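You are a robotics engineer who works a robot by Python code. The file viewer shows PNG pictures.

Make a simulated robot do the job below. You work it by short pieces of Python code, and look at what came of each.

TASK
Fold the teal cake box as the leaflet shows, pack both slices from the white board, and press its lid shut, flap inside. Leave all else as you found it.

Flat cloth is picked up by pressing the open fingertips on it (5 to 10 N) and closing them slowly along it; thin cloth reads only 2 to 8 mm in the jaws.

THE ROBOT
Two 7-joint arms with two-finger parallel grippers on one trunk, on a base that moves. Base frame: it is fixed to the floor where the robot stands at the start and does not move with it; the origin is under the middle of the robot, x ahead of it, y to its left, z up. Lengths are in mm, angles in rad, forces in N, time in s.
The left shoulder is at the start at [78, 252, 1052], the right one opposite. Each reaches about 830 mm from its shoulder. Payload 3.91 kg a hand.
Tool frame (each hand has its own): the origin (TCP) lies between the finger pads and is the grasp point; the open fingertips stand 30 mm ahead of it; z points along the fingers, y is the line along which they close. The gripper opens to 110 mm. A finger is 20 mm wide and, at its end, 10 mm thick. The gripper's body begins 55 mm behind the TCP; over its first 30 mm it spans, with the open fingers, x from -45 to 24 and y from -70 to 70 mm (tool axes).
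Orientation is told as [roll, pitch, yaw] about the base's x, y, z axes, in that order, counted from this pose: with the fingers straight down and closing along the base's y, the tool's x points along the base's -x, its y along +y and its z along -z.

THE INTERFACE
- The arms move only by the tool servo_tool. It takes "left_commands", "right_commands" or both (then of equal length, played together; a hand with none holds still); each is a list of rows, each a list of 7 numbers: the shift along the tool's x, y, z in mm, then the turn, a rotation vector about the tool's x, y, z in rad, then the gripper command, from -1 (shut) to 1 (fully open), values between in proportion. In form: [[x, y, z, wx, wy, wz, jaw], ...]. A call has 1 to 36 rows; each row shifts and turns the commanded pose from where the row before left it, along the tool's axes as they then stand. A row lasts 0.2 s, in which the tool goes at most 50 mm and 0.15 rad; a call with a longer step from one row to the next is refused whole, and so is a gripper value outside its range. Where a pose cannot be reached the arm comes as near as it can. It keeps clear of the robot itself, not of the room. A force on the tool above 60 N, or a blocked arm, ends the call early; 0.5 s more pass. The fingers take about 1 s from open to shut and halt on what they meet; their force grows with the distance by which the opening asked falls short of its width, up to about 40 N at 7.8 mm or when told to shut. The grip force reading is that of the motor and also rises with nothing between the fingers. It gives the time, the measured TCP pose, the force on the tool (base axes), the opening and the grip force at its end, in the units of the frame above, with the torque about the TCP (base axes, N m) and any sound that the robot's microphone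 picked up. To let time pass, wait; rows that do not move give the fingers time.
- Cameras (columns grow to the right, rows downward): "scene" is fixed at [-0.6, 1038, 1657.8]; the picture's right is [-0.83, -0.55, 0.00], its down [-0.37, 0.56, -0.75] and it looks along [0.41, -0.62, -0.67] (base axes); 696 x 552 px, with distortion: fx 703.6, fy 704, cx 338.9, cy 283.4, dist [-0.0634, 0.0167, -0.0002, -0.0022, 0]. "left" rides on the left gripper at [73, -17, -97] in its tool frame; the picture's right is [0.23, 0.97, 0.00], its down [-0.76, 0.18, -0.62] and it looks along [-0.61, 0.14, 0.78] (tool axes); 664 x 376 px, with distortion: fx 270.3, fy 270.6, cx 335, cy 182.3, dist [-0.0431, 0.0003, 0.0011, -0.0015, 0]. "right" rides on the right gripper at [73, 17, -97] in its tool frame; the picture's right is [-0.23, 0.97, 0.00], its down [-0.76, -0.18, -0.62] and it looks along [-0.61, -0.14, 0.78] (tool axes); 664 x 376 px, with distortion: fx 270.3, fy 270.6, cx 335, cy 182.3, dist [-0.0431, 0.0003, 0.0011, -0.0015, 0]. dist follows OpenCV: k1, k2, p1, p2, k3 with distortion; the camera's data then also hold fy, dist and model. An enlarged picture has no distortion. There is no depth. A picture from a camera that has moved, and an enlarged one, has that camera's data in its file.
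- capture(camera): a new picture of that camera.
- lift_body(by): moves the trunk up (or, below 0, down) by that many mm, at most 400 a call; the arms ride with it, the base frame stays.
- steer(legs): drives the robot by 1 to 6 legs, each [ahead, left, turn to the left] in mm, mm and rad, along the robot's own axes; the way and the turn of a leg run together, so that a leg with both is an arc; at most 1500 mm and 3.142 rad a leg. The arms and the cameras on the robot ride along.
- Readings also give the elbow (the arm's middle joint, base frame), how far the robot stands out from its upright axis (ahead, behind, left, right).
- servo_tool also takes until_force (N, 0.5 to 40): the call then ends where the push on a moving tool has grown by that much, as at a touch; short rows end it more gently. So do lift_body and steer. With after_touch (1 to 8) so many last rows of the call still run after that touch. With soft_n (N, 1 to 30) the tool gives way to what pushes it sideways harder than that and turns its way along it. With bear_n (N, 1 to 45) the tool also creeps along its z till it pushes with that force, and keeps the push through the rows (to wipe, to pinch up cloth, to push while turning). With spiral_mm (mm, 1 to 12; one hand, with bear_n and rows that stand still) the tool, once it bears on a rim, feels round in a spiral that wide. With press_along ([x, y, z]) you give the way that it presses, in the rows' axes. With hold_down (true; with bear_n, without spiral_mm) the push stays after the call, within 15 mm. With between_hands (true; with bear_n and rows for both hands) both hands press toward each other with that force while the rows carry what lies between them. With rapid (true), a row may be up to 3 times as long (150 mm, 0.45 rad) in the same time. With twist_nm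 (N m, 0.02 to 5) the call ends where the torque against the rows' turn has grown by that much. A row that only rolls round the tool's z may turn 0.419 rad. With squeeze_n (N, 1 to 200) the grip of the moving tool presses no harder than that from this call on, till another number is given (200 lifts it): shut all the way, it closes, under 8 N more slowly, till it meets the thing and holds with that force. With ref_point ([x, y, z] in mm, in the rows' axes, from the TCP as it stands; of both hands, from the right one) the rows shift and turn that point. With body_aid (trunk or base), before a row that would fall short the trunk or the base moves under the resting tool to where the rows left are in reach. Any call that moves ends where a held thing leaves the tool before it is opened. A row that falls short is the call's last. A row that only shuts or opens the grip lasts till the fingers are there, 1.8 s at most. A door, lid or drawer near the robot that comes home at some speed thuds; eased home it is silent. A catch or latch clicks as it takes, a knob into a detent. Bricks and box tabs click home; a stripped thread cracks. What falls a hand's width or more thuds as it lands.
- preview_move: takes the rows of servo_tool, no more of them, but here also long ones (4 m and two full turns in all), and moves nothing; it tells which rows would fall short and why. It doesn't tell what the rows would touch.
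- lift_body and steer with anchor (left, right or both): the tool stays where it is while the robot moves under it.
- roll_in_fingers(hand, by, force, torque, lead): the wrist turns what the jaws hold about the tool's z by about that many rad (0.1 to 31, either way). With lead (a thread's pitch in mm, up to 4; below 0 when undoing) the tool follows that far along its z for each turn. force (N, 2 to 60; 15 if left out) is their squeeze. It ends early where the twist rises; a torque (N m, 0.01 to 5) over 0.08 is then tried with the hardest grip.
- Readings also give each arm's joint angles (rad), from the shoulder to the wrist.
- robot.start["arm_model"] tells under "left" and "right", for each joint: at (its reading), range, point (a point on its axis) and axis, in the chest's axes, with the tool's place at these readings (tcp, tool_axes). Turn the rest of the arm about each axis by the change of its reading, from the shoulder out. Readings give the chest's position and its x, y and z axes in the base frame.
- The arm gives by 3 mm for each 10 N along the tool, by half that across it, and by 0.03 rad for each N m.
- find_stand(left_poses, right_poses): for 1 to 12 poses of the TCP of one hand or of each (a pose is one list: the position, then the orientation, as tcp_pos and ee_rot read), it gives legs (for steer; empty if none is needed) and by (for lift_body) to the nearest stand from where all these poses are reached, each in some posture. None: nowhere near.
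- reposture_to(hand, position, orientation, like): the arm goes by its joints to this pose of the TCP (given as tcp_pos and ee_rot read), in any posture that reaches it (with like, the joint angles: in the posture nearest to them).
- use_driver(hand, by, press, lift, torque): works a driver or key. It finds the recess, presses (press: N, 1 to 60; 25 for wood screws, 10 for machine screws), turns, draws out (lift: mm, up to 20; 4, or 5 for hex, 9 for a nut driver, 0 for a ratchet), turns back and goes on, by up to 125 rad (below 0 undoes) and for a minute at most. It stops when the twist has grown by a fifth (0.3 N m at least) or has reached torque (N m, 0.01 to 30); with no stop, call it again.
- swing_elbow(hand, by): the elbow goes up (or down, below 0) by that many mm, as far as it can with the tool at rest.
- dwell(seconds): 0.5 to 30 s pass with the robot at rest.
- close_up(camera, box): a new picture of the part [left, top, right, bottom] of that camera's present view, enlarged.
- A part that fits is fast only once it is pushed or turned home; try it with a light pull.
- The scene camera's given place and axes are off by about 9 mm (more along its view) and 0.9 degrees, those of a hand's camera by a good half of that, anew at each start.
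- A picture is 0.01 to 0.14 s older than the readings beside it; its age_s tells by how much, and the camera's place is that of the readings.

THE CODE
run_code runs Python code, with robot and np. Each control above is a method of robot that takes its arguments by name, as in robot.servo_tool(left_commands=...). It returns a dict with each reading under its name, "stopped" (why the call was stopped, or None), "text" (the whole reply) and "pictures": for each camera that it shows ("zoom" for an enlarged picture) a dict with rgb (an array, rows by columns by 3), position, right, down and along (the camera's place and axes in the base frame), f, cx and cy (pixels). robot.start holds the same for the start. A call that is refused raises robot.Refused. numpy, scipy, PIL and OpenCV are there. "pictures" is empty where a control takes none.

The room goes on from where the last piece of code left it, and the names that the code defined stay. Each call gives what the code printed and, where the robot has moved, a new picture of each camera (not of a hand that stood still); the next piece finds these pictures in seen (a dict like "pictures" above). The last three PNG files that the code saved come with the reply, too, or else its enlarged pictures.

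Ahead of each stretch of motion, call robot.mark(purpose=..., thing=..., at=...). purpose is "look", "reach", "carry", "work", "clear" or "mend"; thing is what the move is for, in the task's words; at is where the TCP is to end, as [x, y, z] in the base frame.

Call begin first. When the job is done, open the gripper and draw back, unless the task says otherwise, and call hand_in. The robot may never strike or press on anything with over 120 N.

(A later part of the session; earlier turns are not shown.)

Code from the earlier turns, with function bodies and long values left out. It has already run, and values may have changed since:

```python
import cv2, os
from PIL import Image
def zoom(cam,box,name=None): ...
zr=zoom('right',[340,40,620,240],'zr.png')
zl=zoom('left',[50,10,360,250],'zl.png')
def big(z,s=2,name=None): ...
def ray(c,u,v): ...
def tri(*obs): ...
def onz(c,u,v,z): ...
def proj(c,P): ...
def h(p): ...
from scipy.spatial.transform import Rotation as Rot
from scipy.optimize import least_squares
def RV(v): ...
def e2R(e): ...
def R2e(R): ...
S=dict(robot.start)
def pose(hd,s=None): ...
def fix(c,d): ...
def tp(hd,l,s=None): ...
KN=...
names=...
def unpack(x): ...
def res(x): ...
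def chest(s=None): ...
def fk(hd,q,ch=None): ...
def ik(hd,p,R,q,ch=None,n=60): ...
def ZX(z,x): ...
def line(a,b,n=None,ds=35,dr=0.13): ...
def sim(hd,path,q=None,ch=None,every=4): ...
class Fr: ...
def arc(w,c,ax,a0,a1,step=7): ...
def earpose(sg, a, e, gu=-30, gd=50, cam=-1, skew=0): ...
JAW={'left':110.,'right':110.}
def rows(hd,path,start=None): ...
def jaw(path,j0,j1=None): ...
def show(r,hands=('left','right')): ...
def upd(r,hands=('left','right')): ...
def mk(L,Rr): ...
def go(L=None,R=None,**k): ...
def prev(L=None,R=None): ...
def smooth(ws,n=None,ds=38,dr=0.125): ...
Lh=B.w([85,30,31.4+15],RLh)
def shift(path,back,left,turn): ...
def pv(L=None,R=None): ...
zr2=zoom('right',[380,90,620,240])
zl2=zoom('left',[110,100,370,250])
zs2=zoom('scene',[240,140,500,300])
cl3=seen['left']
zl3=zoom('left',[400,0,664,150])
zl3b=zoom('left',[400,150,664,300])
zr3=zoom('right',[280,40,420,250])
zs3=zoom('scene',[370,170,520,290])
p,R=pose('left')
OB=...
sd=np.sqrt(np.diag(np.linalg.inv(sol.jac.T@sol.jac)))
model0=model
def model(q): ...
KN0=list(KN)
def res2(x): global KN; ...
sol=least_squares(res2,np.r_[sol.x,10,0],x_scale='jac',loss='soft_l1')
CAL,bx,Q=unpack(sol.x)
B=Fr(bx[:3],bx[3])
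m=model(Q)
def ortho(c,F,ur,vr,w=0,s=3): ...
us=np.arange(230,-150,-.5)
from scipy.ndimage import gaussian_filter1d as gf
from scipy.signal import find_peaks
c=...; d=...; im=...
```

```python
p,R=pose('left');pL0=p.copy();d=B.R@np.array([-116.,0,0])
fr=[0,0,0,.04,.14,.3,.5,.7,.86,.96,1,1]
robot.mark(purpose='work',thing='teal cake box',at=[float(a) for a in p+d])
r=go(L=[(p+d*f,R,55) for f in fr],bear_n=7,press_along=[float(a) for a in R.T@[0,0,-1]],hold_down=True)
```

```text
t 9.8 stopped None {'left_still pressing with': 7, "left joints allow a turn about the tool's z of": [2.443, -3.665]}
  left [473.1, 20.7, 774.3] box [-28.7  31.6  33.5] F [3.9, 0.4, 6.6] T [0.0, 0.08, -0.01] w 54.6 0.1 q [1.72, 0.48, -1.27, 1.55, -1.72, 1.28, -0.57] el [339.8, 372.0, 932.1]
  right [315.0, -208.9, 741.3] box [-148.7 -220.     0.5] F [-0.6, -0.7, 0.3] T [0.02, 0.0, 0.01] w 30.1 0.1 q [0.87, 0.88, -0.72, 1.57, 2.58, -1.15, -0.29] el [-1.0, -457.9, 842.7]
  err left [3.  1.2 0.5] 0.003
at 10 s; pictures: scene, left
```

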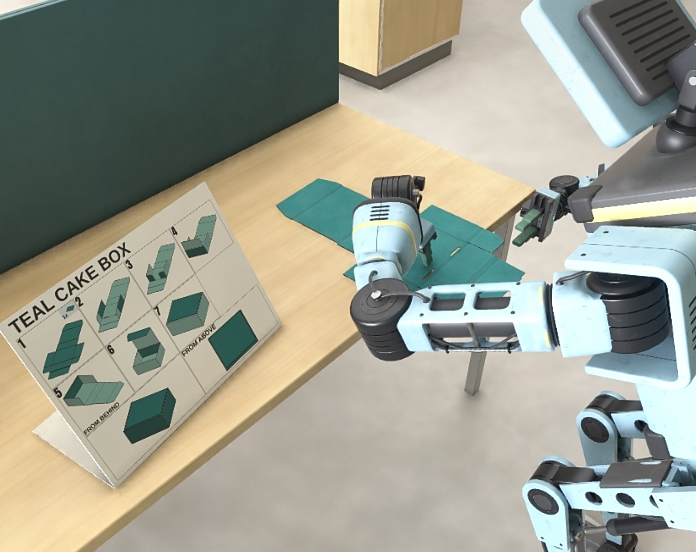

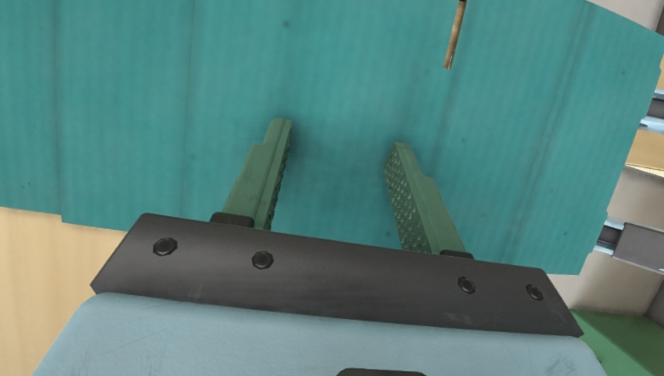

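```python
def cam(n,box=None):
    c=zoom(n,box) if box else robot.capture(camera=n)['pictures'][n]
    return fix(c,CAL[n])
def hinge(pt,ax,a):
    R=RV(np.array(ax,float)*np.radians(a));T=np.eye(4);T[:3,:3]=R;T[:3,3]=np.array(pt)-R@np.array(pt,float);return T
ANG=dict(sL=0,sR=0,eL=0,eR=0,f=0,s1=0,s2=0,b=0,l=0,fl=0)
HW=-1.4
def panels(A):
    A={**ANG,**A};P={};I=np.eye(4);W=92.4
    def add(n,T,pl): P[n]=(T@np.array([[u,v,0,1] for u,v in pl],float).T).T[:,:3]
    def rect(a,b,w): return [(a,w),(b,w),(b,-w),(a,-w)]
    add('base',I,rect(-1.5,140.5,91.8))
    for s,n in((1,'L'),(-1,'R')):
        add('slot'+n,I,[(1.7,s*31.4),(6,s*31.4),(6,s*68.4),(1.7,s*68.4)])
        T=hinge([0,s*91.8,HW],[s,0,0],A['s'+n]);add('s'+n,T,[(2,s*91.8),(137.2,s*91.8),(137.2,s*159.1),(0,s*159.1)])
        T=T@hinge([2,0,HW],[0,1,0],A['e'+n]);add('e'+n,T,[(2,s*94.8),(2,s*157.3),(-38.7,s*157.3),(-58.8,s*146.9),(-58.8,s*94.8)])
    T=hinge([-1.5,0,HW],[0,1,0],A['f']);add('f',T,rect(-1.5,-71.2,W))
    T=T@hinge([-69,0,HW],[0,1,0],A['s1']);add('st',T,rect(-69,-76,85.7))
    T=T@hinge([-76,0,HW],[0,1,0],A['s2']);add('in',T,[(-76,85.7),(-142.7,85.7),(-142.7,67),(-145.6,65.7),(-145.6,35.2),(-142.7,33.5),(-142.7,-33.5),(-145.6,-35.2),(-145.6,-65.7),(-142.7,-67),(-142.7,-85.7),(-76,-85.7)])
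    T=hinge([140.5,0,HW],[0,-1,0],A['b']);add('b',T,rect(140.5,209.5,W))
    T=T@hinge([209.5,0,HW],[0,-1,0],A['l']);add('l',T,rect(209.5,343,87.4))
    T=T@hinge([343,0,HW],[0,-1,0],A['fl']);add('fl',T,[(343,87.4),(362,87.4),(406,72.5),(406,-72.5),(362,-87.4),(343,-87.4)])
    return P
def overlay(c,F=None,A={},s=1,only=None):
    F=F or B;im=cv2.resize(c['rgb'],None,fx=s,fy=s,interpolation=cv2.INTER_CUBIC).copy()
    for n,pl in panels(A).items():
        if only and n not in only: continue
        Pw=F.o+pl@F.R.T
        for i in range(len(Pw)):
            a,b=Pw[i],Pw[(i+1)%len(Pw)];Ps=np.linspace(a,b,max(2,int(np.linalg.norm(a-b)/4)))
            dz=(Ps-c['position'])@c['along'];ok=dz>0.45*np.linalg.norm(Ps-c['position'],axis=1)
            for uv in proj(c,Ps)[ok]: cv2.circle(im,(int(round((uv[0]+.5)*s-.5)),int(round((uv[1]+.5)*s-.5))),1,(255,40,40),-1)
    return im
def sv(name,*ims):
    w=max(i.shape[1] for i in ims);Image.fromarray(np.vstack([np.pad(i,((0,0),(0,w-i.shape[1]),(0,0))) for i in ims])).save(name)
def fitpose(obs,F,free=(),A={},z=False):
    def un(x): return Fr([x[0],x[1],F.o[2]+(x[3] if z else 0)],x[2]),{**A,**dict(zip(free,x[4:]))}
    def rs(x):
        G,AA=un(x);P=panels(AA);return np.r_[np.concatenate([proj(c,G.p(P[k[0]][k[1]] if isinstance(k[0],str) else k))[0]-uv for c,k,uv in obs]),x[3]*.01]
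    s=least_squares(rs,[F.o[0],F.o[1],F.yaw,0]+[{**ANG,**A}[k] for k in free],x_scale='jac');G,AA=un(s.x)
    print('fit',G.o,'%.2f deg'%np.degrees(G.yaw),{k:round(float(v),1) for k,v in AA.items()},'res',s.fun);return G,AA
B0=B;c1=fix(seen['left'],CAL['left'])
B,_=fitpose([(c1,('b',1),(61,222)),(c1,('in',1),(579,274)),(c1,(3.8,-31.4,0),(447,68))],Fr(B0.p(-95,0,0),B0.yaw))
print(B0.inv(B.o))
c2=cam('scene',[270,150,560,330]);c3=cam('right')
sv('a.png',overlay(c2,s=2));sv('b.png',overlay(c3,s=2))
```

```text
fit [413.8  -6.2 740.8] -7.23 deg {} res [-2.2  0.6  3.1  1.8  0.4 -0.6  0. ]
[-83.1  -4.3   0. ]
at 10 s; pictures: a.png, b.png
```

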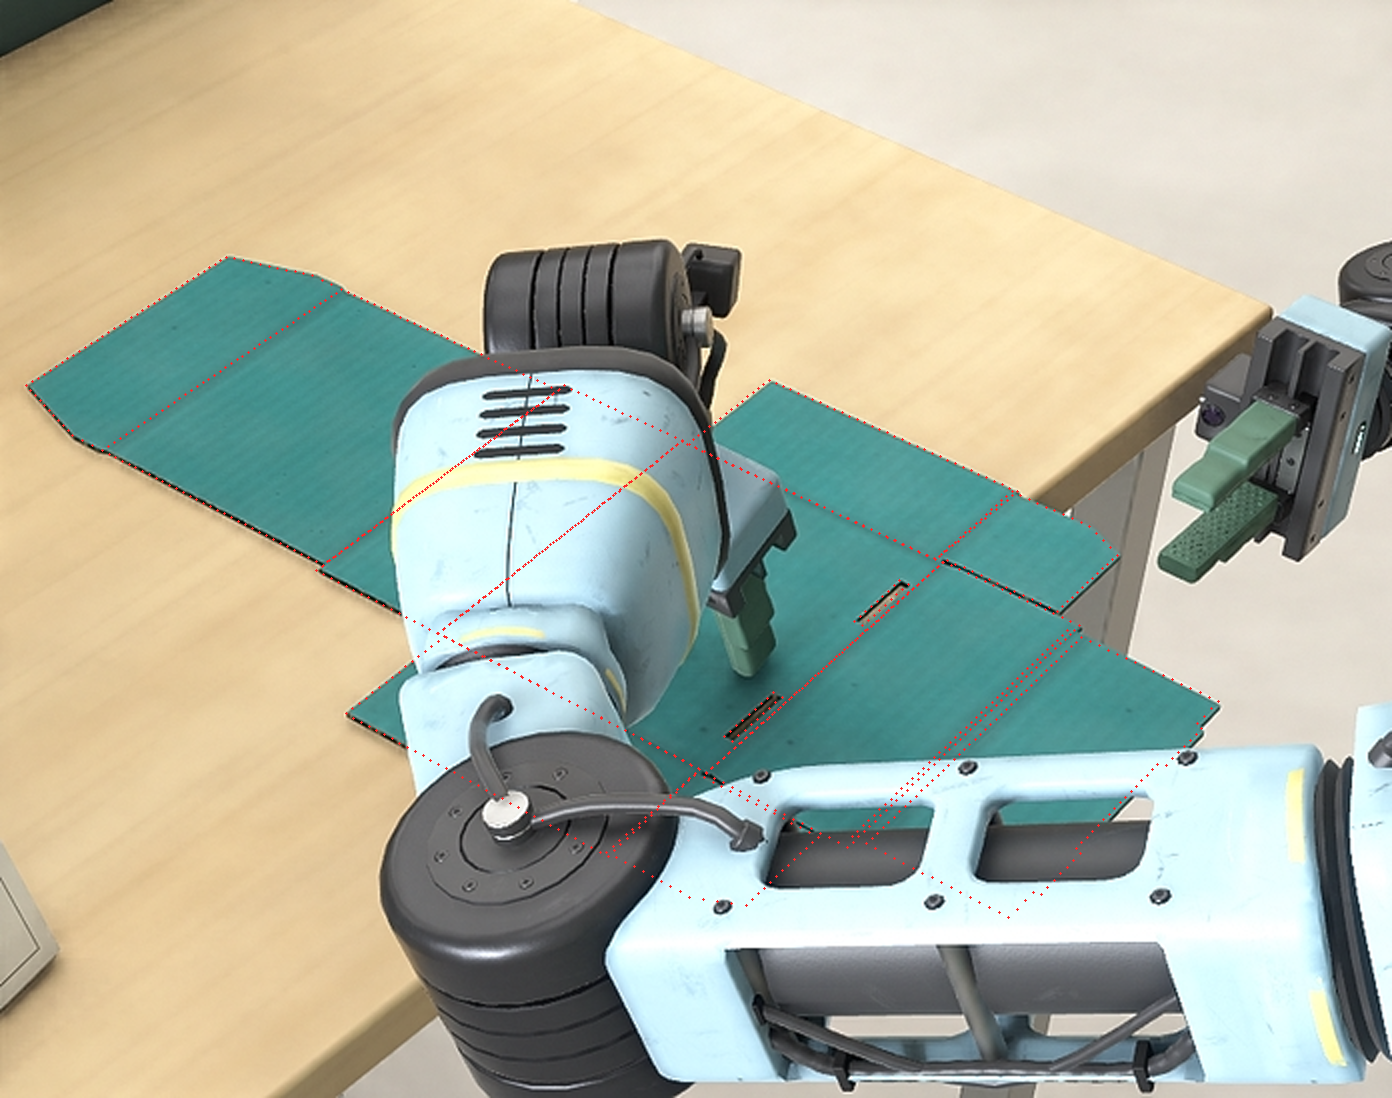

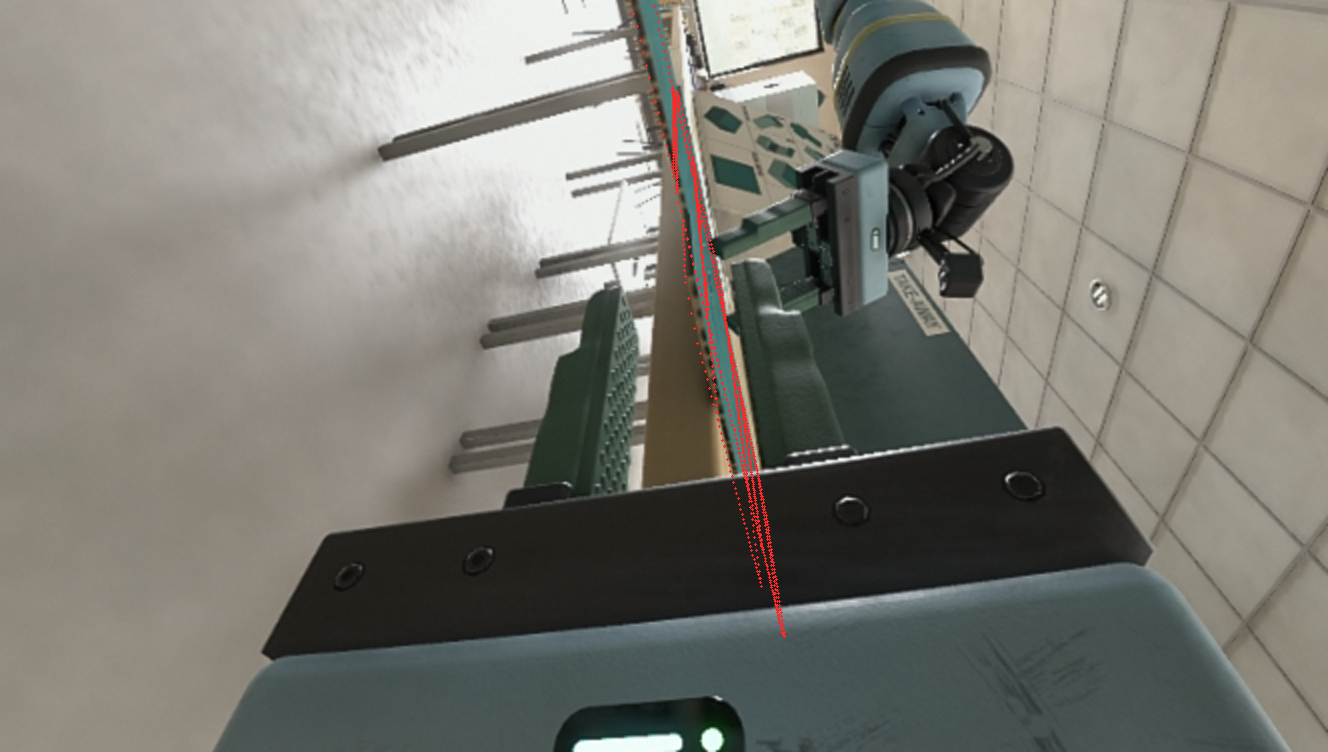

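```python
from scipy.spatial import cKDTree
B.o[2]=741.3
def boxpts(x,y,z,st=5):
    g=[np.linspace(a,b,max(2,int(np.ceil(abs(b-a)/st))+1)) for a,b in(x,y,z)];M=np.stack(np.meshgrid(*g,indexing='ij'),-1)
    k=np.zeros(M.shape[:3],bool);k[[0,-1]]=1;k[:,[0,-1]]=1;k[:,:,[0,-1]]=1;return M[k]
def body(hd):
    s=-1 if hd=='left' else 1
    cyl=np.array([[r*np.cos(a),r*np.sin(a),z] for z,r in[(zz,38) for zz in range(-150,-100,8)]+[(zz,52) for zz in range(-235,-150,8)] for a in np.linspace(0,6.28,30)])
    return np.vstack([boxpts((-24,24),(-70,70),(-102,-55)),boxpts((-48,-24),(-45,45),(-125,-60)),cyl,boxpts((62,100),(s*17-18,s*17+18),(-125,-88)),boxpts((30,70),(s*12-10,s*12+10),(-130,-110))])
BODY={k:body(k) for k in('left','right')}
def fingers(g):
    o=[]
    for s in(1,-1): o+=[boxpts((-10,10),(s*g/2,s*(g/2+10)),(8,30),3),boxpts((-10,10),(s*g/2,s*(g/2+15)),(-42,8),3),boxpts((-12,12),(s*g/2,s*(g/2+18)),(-55,-42),3)]
    return np.vstack(o)
def wpts(P,w): return w[0]+P@w[1].T
def hh(wl,wr):
    a=wpts(np.vstack([BODY['left'],fingers(wl[2] if len(wl)>2 else JAW['left'])]),wl);b=wpts(np.vstack([BODY['right'],fingers(wr[2] if len(wr)>2 else JAW['right'])]),wr)
    return cKDTree(a).query(b)[0].min()
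TB=Fr(B0.p(-81,0,0),np.radians(-9.65));TB.o[2]=738.5
def tabled(hd,w):
    P=TB.inv(wpts(np.vstack([BODY[hd],fingers(w[2] if len(w)>2 else JAW[hd])]),w))
    d=np.stack([-P[:,0],P[:,2],-30-P[:,2]],1);return np.where(d.max(1)>0,np.linalg.norm(np.maximum(d,0),axis=1),d.max(1)).min()
def paneld(P,A,F=None):
    P=(F or B).inv(P);o={}
    for n,pl in panels(A).items():
        if n.startswith('slot'):continue
        e1=pl[1]-pl[0];e1/=np.linalg.norm(e1);e2=pl[-1]-pl[0];e2-=e1*(e1@e2);e2/=np.linalg.norm(e2);M=np.stack([e1,e2,np.cross(e1,e2)],1)
        q=(pl-pl[0])@M;X=(P-pl[0])@M;o[n]=np.linalg.norm(np.maximum(np.maximum(q.min(0)-X,X-q.max(0)),0),axis=1).min()
    return o
def earpose(sg,a,e,gu=-32,gd=50,skew=0):
    sk=np.radians(skew);R=ZX([np.sin(sk),-sg*np.cos(sk),0],[-1,0,0])
    T=hinge([0,sg*91.8,HW],[sg,0,0],a)@hinge([2,0,HW],[0,1,0],e)
    return (T@np.array([gu,sg*(91.8+gd),HW,1]))[:3],T[:3,:3]@R
g0=B.w(*earpose(-1,0,0,skew=18))
PR=jaw(smooth([pose('right'),(g0[0]-g0[1][:,2]*35,g0[1]),g0],n=5),30)
print([round(tabled('right',w)) for w in PR])
F1=[(*B.w(*earpose(-1,a,0,skew=18)),9) for a in np.arange(0,121,8)]
print([round(tabled('right',w)) for w in F1],[round(hh(pose('left'),w)) for w in F1])
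t=pv(R=PR+F1);print(t)
if 'every' in t and min(tabled('right',w) for w in PR)>6:
    robot.mark(purpose='reach',thing='right ear of the teal cake box',at=[float(a) for a in g0[0]])
    r=go(R=PR)
    sv('a.png',overlay(cam('right',[230,60,480,270]),s=2),overlay(cam('scene',[430,190,560,290]),s=1))
```

```text
[13, 10, 8, 4, -2]
[-2, -2, -2, 10, 10, 12, 14, 17, 20, 23, 25, 28, 27, 25, 22, 20] [133, 131, 128, 126, 123, 119, 116, 112, 102, 93, 81, 66, 50, 35, 24, 18]
every row is in reach
at 10 s; pictures: scene
```

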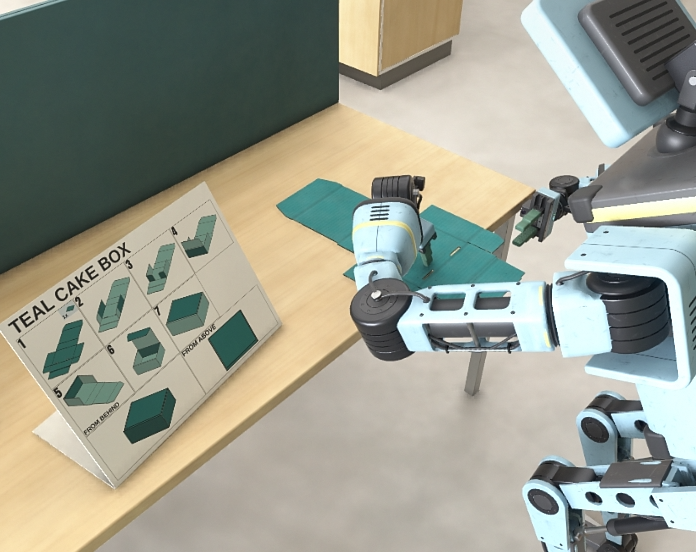

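```python
EP=lambda sg,a,e,sk=23,gu=-38,gd=48:B.w(*earpose(sg,a,e,gu=gu,gd=gd,skew=sk))
g0=EP(-1,0,0)
PR=jaw(smooth([pose('right'),(g0[0]-g0[1][:,2]*35,g0[1]),g0],n=5),30)
print([round(tabled('right',w)) for w in PR])
F1=[(*EP(-1,a,0),9) for a in np.arange(0,121,8)]
print([round(tabled('right',w)) for w in F1],[round(hh(pose('left'),w)) for w in F1])
t=pv(R=PR+F1);print(t)
if 'every' in t and min(tabled('right',w) for w in PR)>6:
    robot.mark(purpose='reach',thing='right ear of the teal cake box',at=[float(a) for a in g0[0]])
    r=go(R=PR)
    sv('a.png',overlay(cam('right',[230,60,480,270]),s=2),overlay(cam('scene',[430,190,560,290]),s=1))
```

```text
[20, 22, 23, 21, 10]
[10, 10, 10, 14, 14, 15, 17, 19, 22, 25, 27, 29, 29, 27, 25, 22] [132, 131, 128, 126, 123, 120, 117, 113, 110, 101, 85, 69, 53, 42, 35, 23]
every row is in reach
t 11.3 stopped None {'left_still pressing with': 7, "right joints allow a turn about the tool's z of": [3.491, -3.142]}
  left [471.9, 21.8, 773.7] box [54.1 35.  32.4] F [3.5, -0.3, 7.7] T [0.0, 0.08, 0.01] w 55.3 0.1 q [1.72, 0.48, -1.27, 1.56, -1.72, 1.28, -0.57] el [337.7, 375.2, 930.8]
  right [357.1, -137.2, 740.2] box [ -39.8 -137.1   -1.1] F [-0.3, 0.5, 0.6] T [-0.03, 0.03, 0.0] w 30.1 0.1 q [0.71, 0.71, -0.62, 1.78, 2.37, -0.62, -0.17] el [-17.8, -416.2, 795.1]
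  err right [-1.4  2.9  0.3] 0.004
at 11 s; pictures: scene, right, a.png
```

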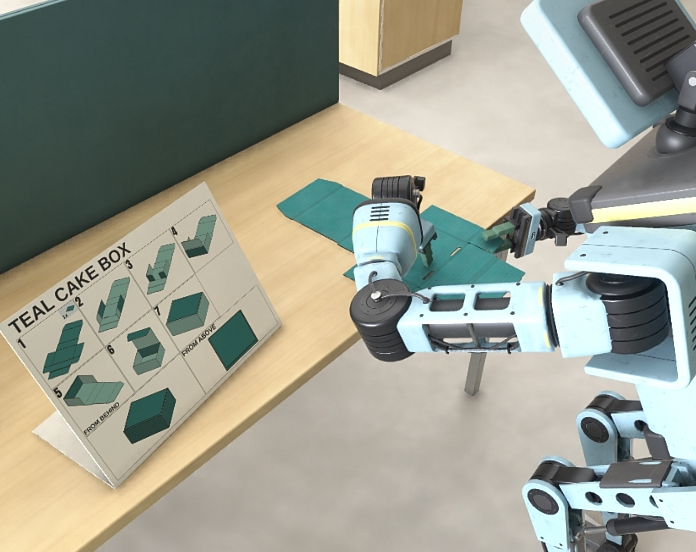

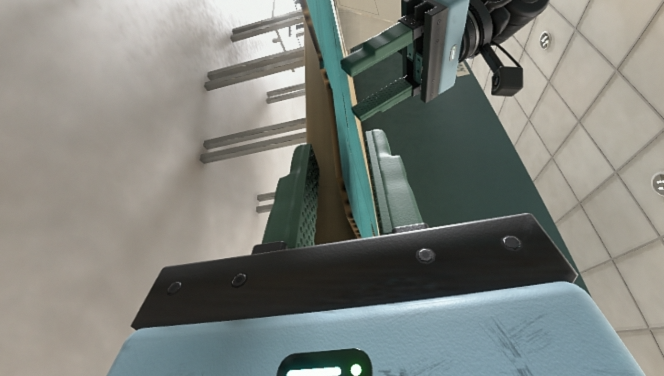

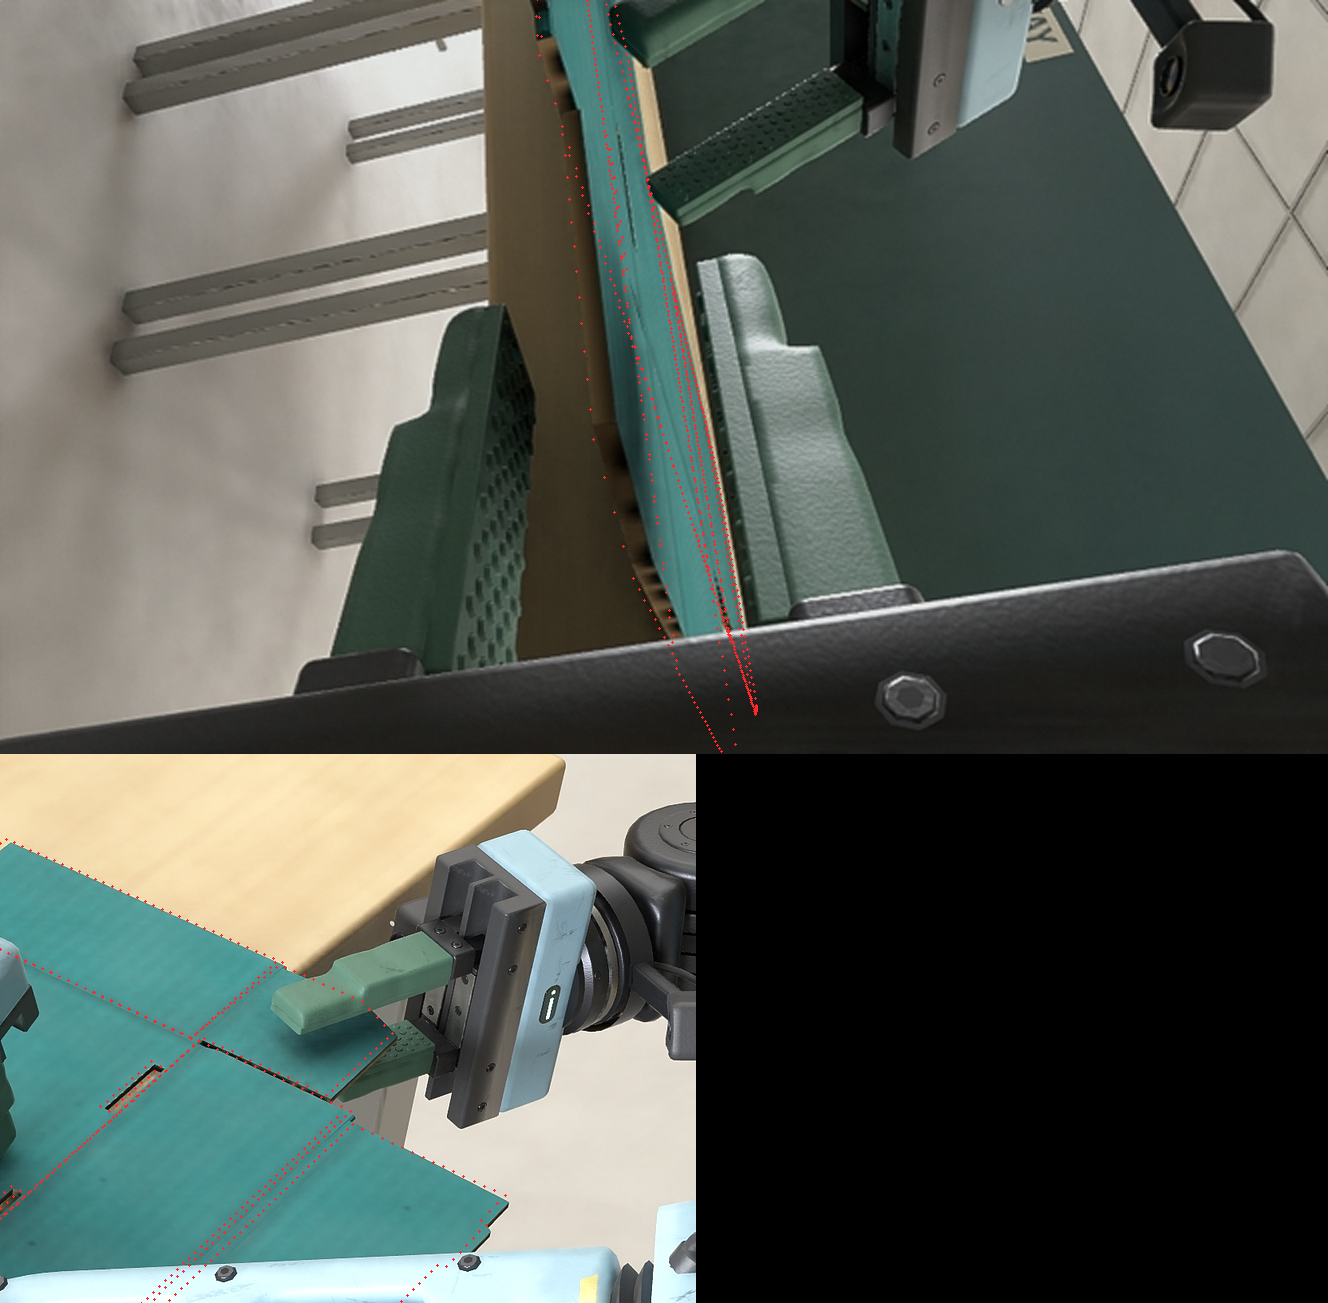

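```python
MOUNT={}
for hd in('left','right'):
    c=robot.start['pictures'][hd];p,R=pose(hd,robot.start);MOUNT[hd]=(R.T@(c['position']-p),R.T@np.stack([c['right'],c['down'],c['along']],1))
def settle():
    for hd in('left','right'):
        r=robot.capture(camera=hd)
        if hd+'_tcp_pos' in r: S.update({k:v for k,v in r.items() if k!='pictures'});continue
        c=r['pictures'][hd];R=Rot.from_matrix(np.stack([c['right'],c['down'],c['along']],1)@MOUNT[hd][1].T).as_matrix()
        S[hd+'_tcp_pos']=list(c['position']-R@MOUNT[hd][0]);S[hd+'_ee_rot']=list(R2e(R))
print(robot.capture(camera='right').keys())
settle();B.o[2]=742.1;print(B.inv(pose('right')[0]))
path=[(*EP(-1,0,0),9)]+[(*EP(-1,a,0),9) for a in [2,7]+list(np.linspace(14,115,14))+[118,118,118,118]]
robot.mark(purpose='work',thing='right side wall of the teal cake box',at=[float(a) for a in path[-1][0]])
r=go(R=path)
sv('a.png',overlay(cam('scene',[370,140,540,290]),A=dict(sR=115),s=2))
```

```text
dict_keys(['stopped', 'text', 'taken', 'pictures'])
[ -40.3 -137.9   -1.9]
t 15.0 stopped stopped in row 17 (right hand): the held thing left the tool; the commanded pose is now the measured one {'left_still pressing with': 7, "right joints allow a turn about the tool's z of": [1.571, -4.712], 'stopped in row 17 (right hand)': 'the held thing left the tool; the commanded pose is now the measured one'}
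  left [471.4, 21.6, 773.7] box [53.7 34.8 31.6] F [-0.2, -1.0, 9.2] T [-0.03, 0.14, 0.0] w 55.0 0.2 q [1.72, 0.48, -1.27, 1.56, -1.72, 1.28, -0.57] el [341.1, 369.8, 933.0]
  right [368.6, -76.8, 784.2] box [-35.9 -75.8  42.1] F [1.7, -0.1, 0.5] T [0.05, -0.01, 0.0] w 9.0 2.0 q [1.93, 0.25, -1.68, 1.93, 0.93, -1.88, 1.54] el [262.0, -310.4, 977.4]
  err right [ 1.2 -6.7  1.1] 0.116
at 15 s; pictures: scene, right, a.png
```

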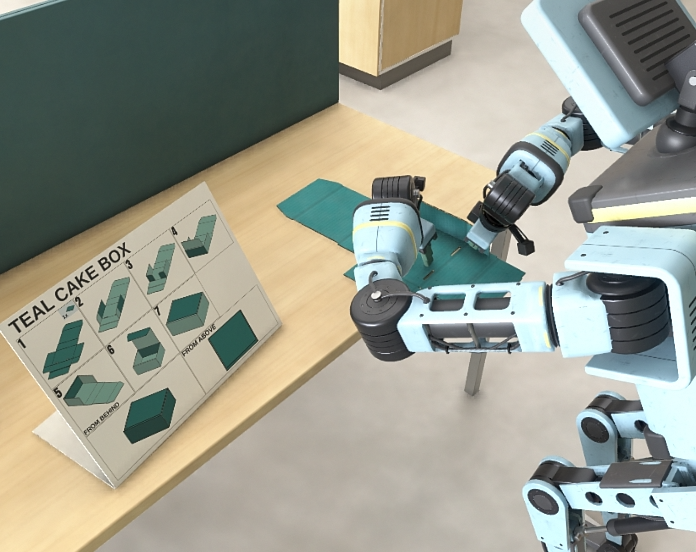

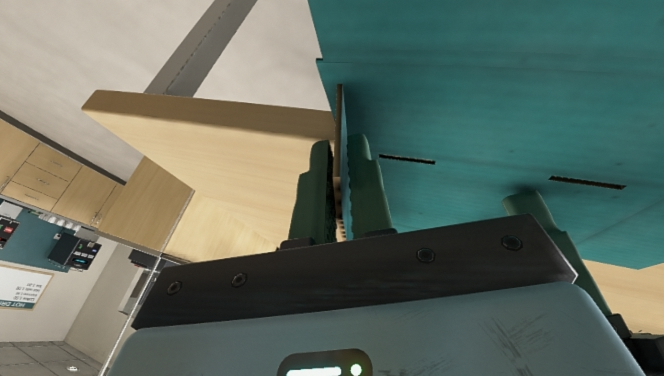

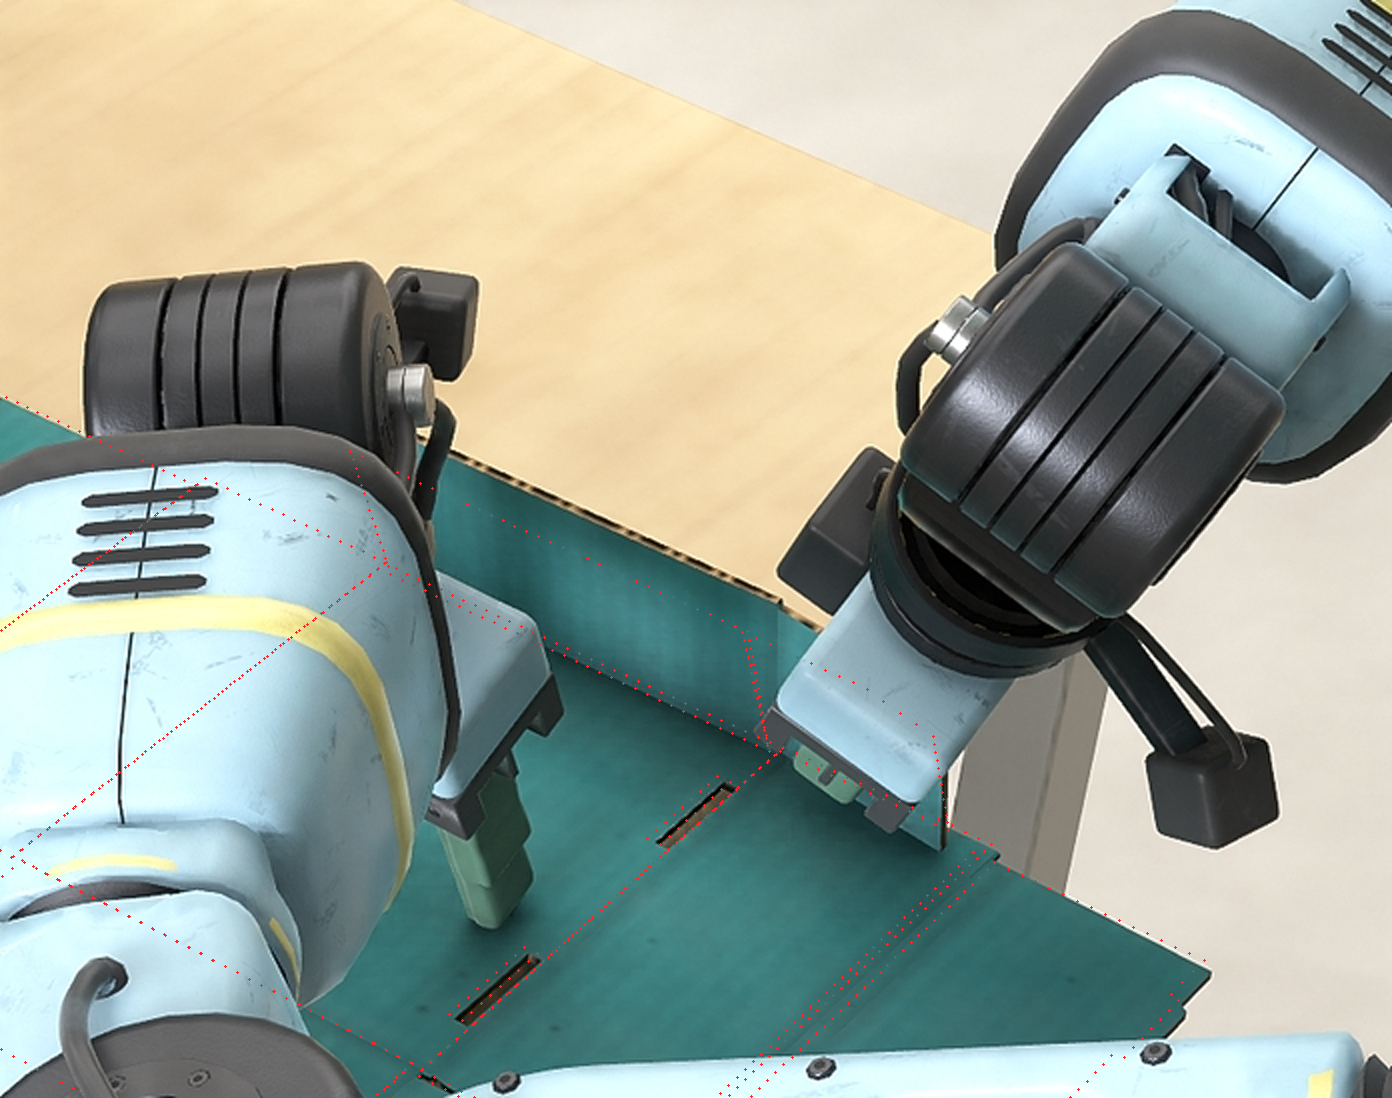

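```python
def cam(n,box=None):
    c=zoom(n,box) if box else robot.capture(camera=n)['pictures'][n]
    c=fix(c,CAL[n])
    if n=='scene': c['position']=c['position']+[0,0,1.3]
    return c
settle()
c=cam('scene',[370,140,540,290])
B1,A=fitpose([(c,('sR',3),h((779,604))),(c,('eR',4),h((941,848))),(c,('in',10),h((1210,966))),(c,('f',2),h((999,853))),(c,(3.8,-68.4,0),h((730,785))),(c,(3.8,68.4,0),h((461,1022))),(c,(3.8,31.4,0),h((534,957)))],B,free=('sR','eR'),A=dict(sR=100,eR=10))
print(B.inv(B1.o),np.degrees(B.yaw))
sv('a.png',overlay(c,B1,A,s=2));sv('b.png',overlay(cam('right',[230,40,480,250]),B1,A,s=2),overlay(cam('left'),B1,A,s=2))
```

```text
fit [411.9  -6.1 742.1] -7.44 deg {'sR': 103.7, 'eR': 6.2} res [ 0.2  0.1  0.3  0.4 -0.3  0.7 -0.7 -1.1 -0.2  0.1 -0.4  0.4  1.  -0.5
  0. ]
[-1.9 -0.2  0. ] -7.228040028048095
at 15 s; pictures: a.png, b.png
```

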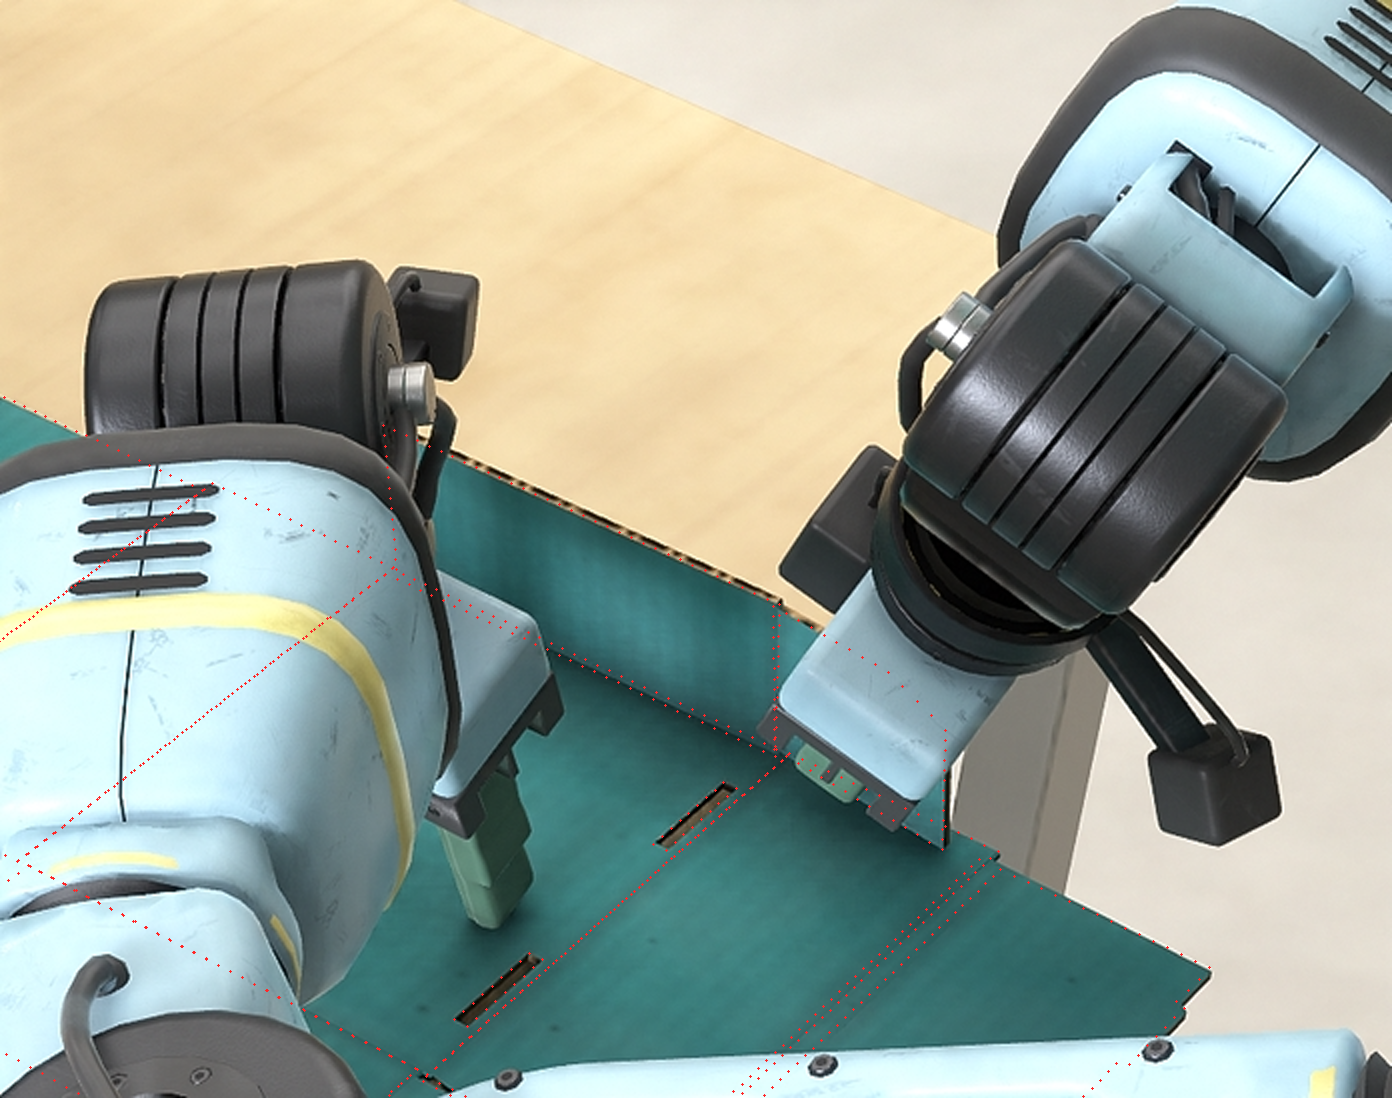

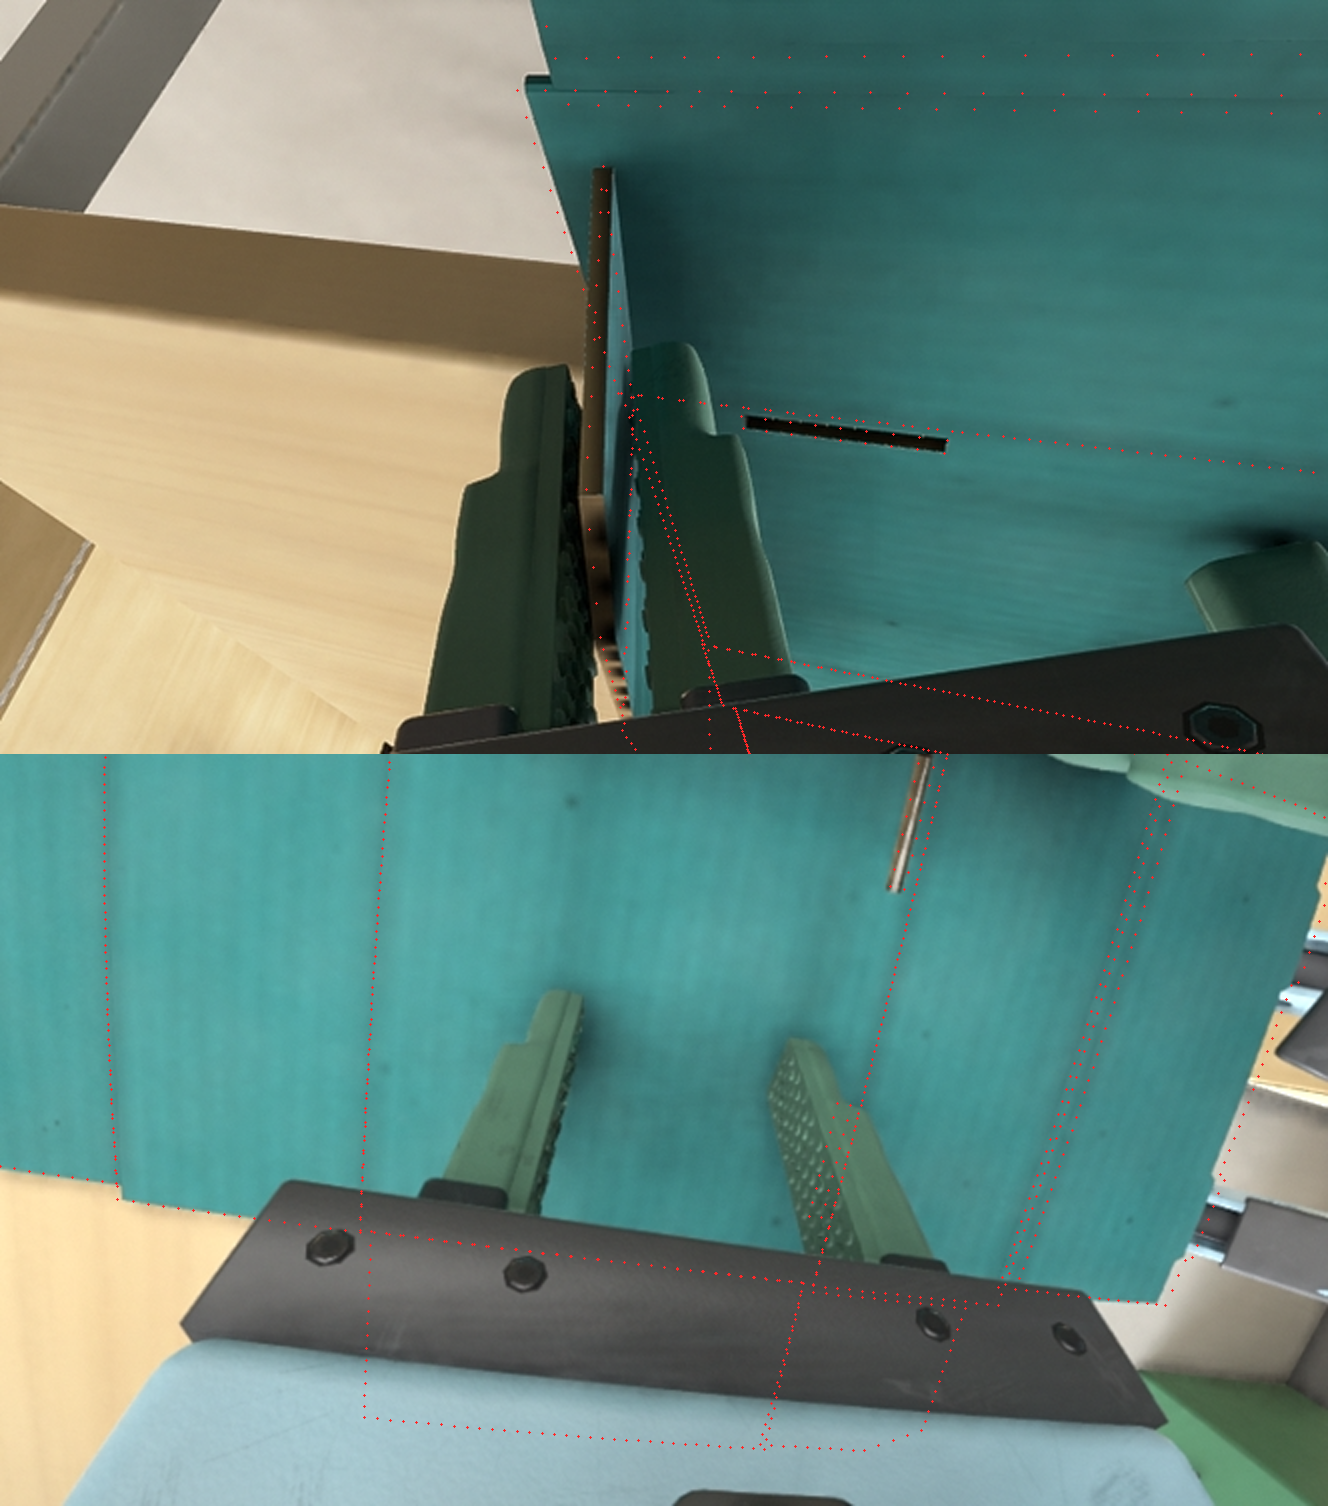

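```python
B=B1
path=[(*EP(-1,116,0),9),(*EP(-1,120,0),9),(*EP(-1,120,0),9)]+[(*EP(-1,a,e,sk=sk,gu=-36,gd=46),g) for a,e,sk,g in((114,2,21,16),(108,5,18,22),(102,8,15,26),(96,11,12,30),(91,14,8,30),(88,18,4,30),(88,22,2,30))]
t=pv(R=path);print(t,[round(hh(pose('left'),w)) for w in path])
if 'every' in t:
    robot.mark(purpose='work',thing='right side wall of the teal cake box',at=[float(a) for a in path[-1][0]])
    r=go(R=path);settle()
    c=cam('scene',[370,140,540,290]);cr=cam('right');A=dict(sR=90,eR=15)
    sv('a.png',overlay(c,A=A,s=2));sv('b.png',overlay(cr,A=A,s=2))
```

```text
every row is in reach [32, 23, 23, 29, 27, 34, 44, 50, 51, 43]
t 17.8 stopped None {'left_still pressing with': 7, "right joints allow a turn about the tool's z of": [1.222, -4.712]}
  left [470.2, 20.5, 773.5] box [54.4 33.9 31.4] F [-0.3, 0.2, 7.3] T [0.02, 0.13, -0.03] w 55.1 0.1 q [1.72, 0.48, -1.27, 1.56, -1.72, 1.28, -0.57] el [337.5, 374.9, 931.7]
  right [368.8, -79.9, 787.7] box [-33.2 -78.8  45.6] F [-0.9, -1.1, -0.1] T [0.03, -0.01, 0.03] w 30.2 0.2 q [1.97, 0.44, -1.58, 1.86, 1.36, -1.5, 1.77] el [238.8, -362.4, 993.9]
  err right [0.1 0.4 0.5] 0.005
at 18 s; pictures: scene, right, a.png, b.png
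```

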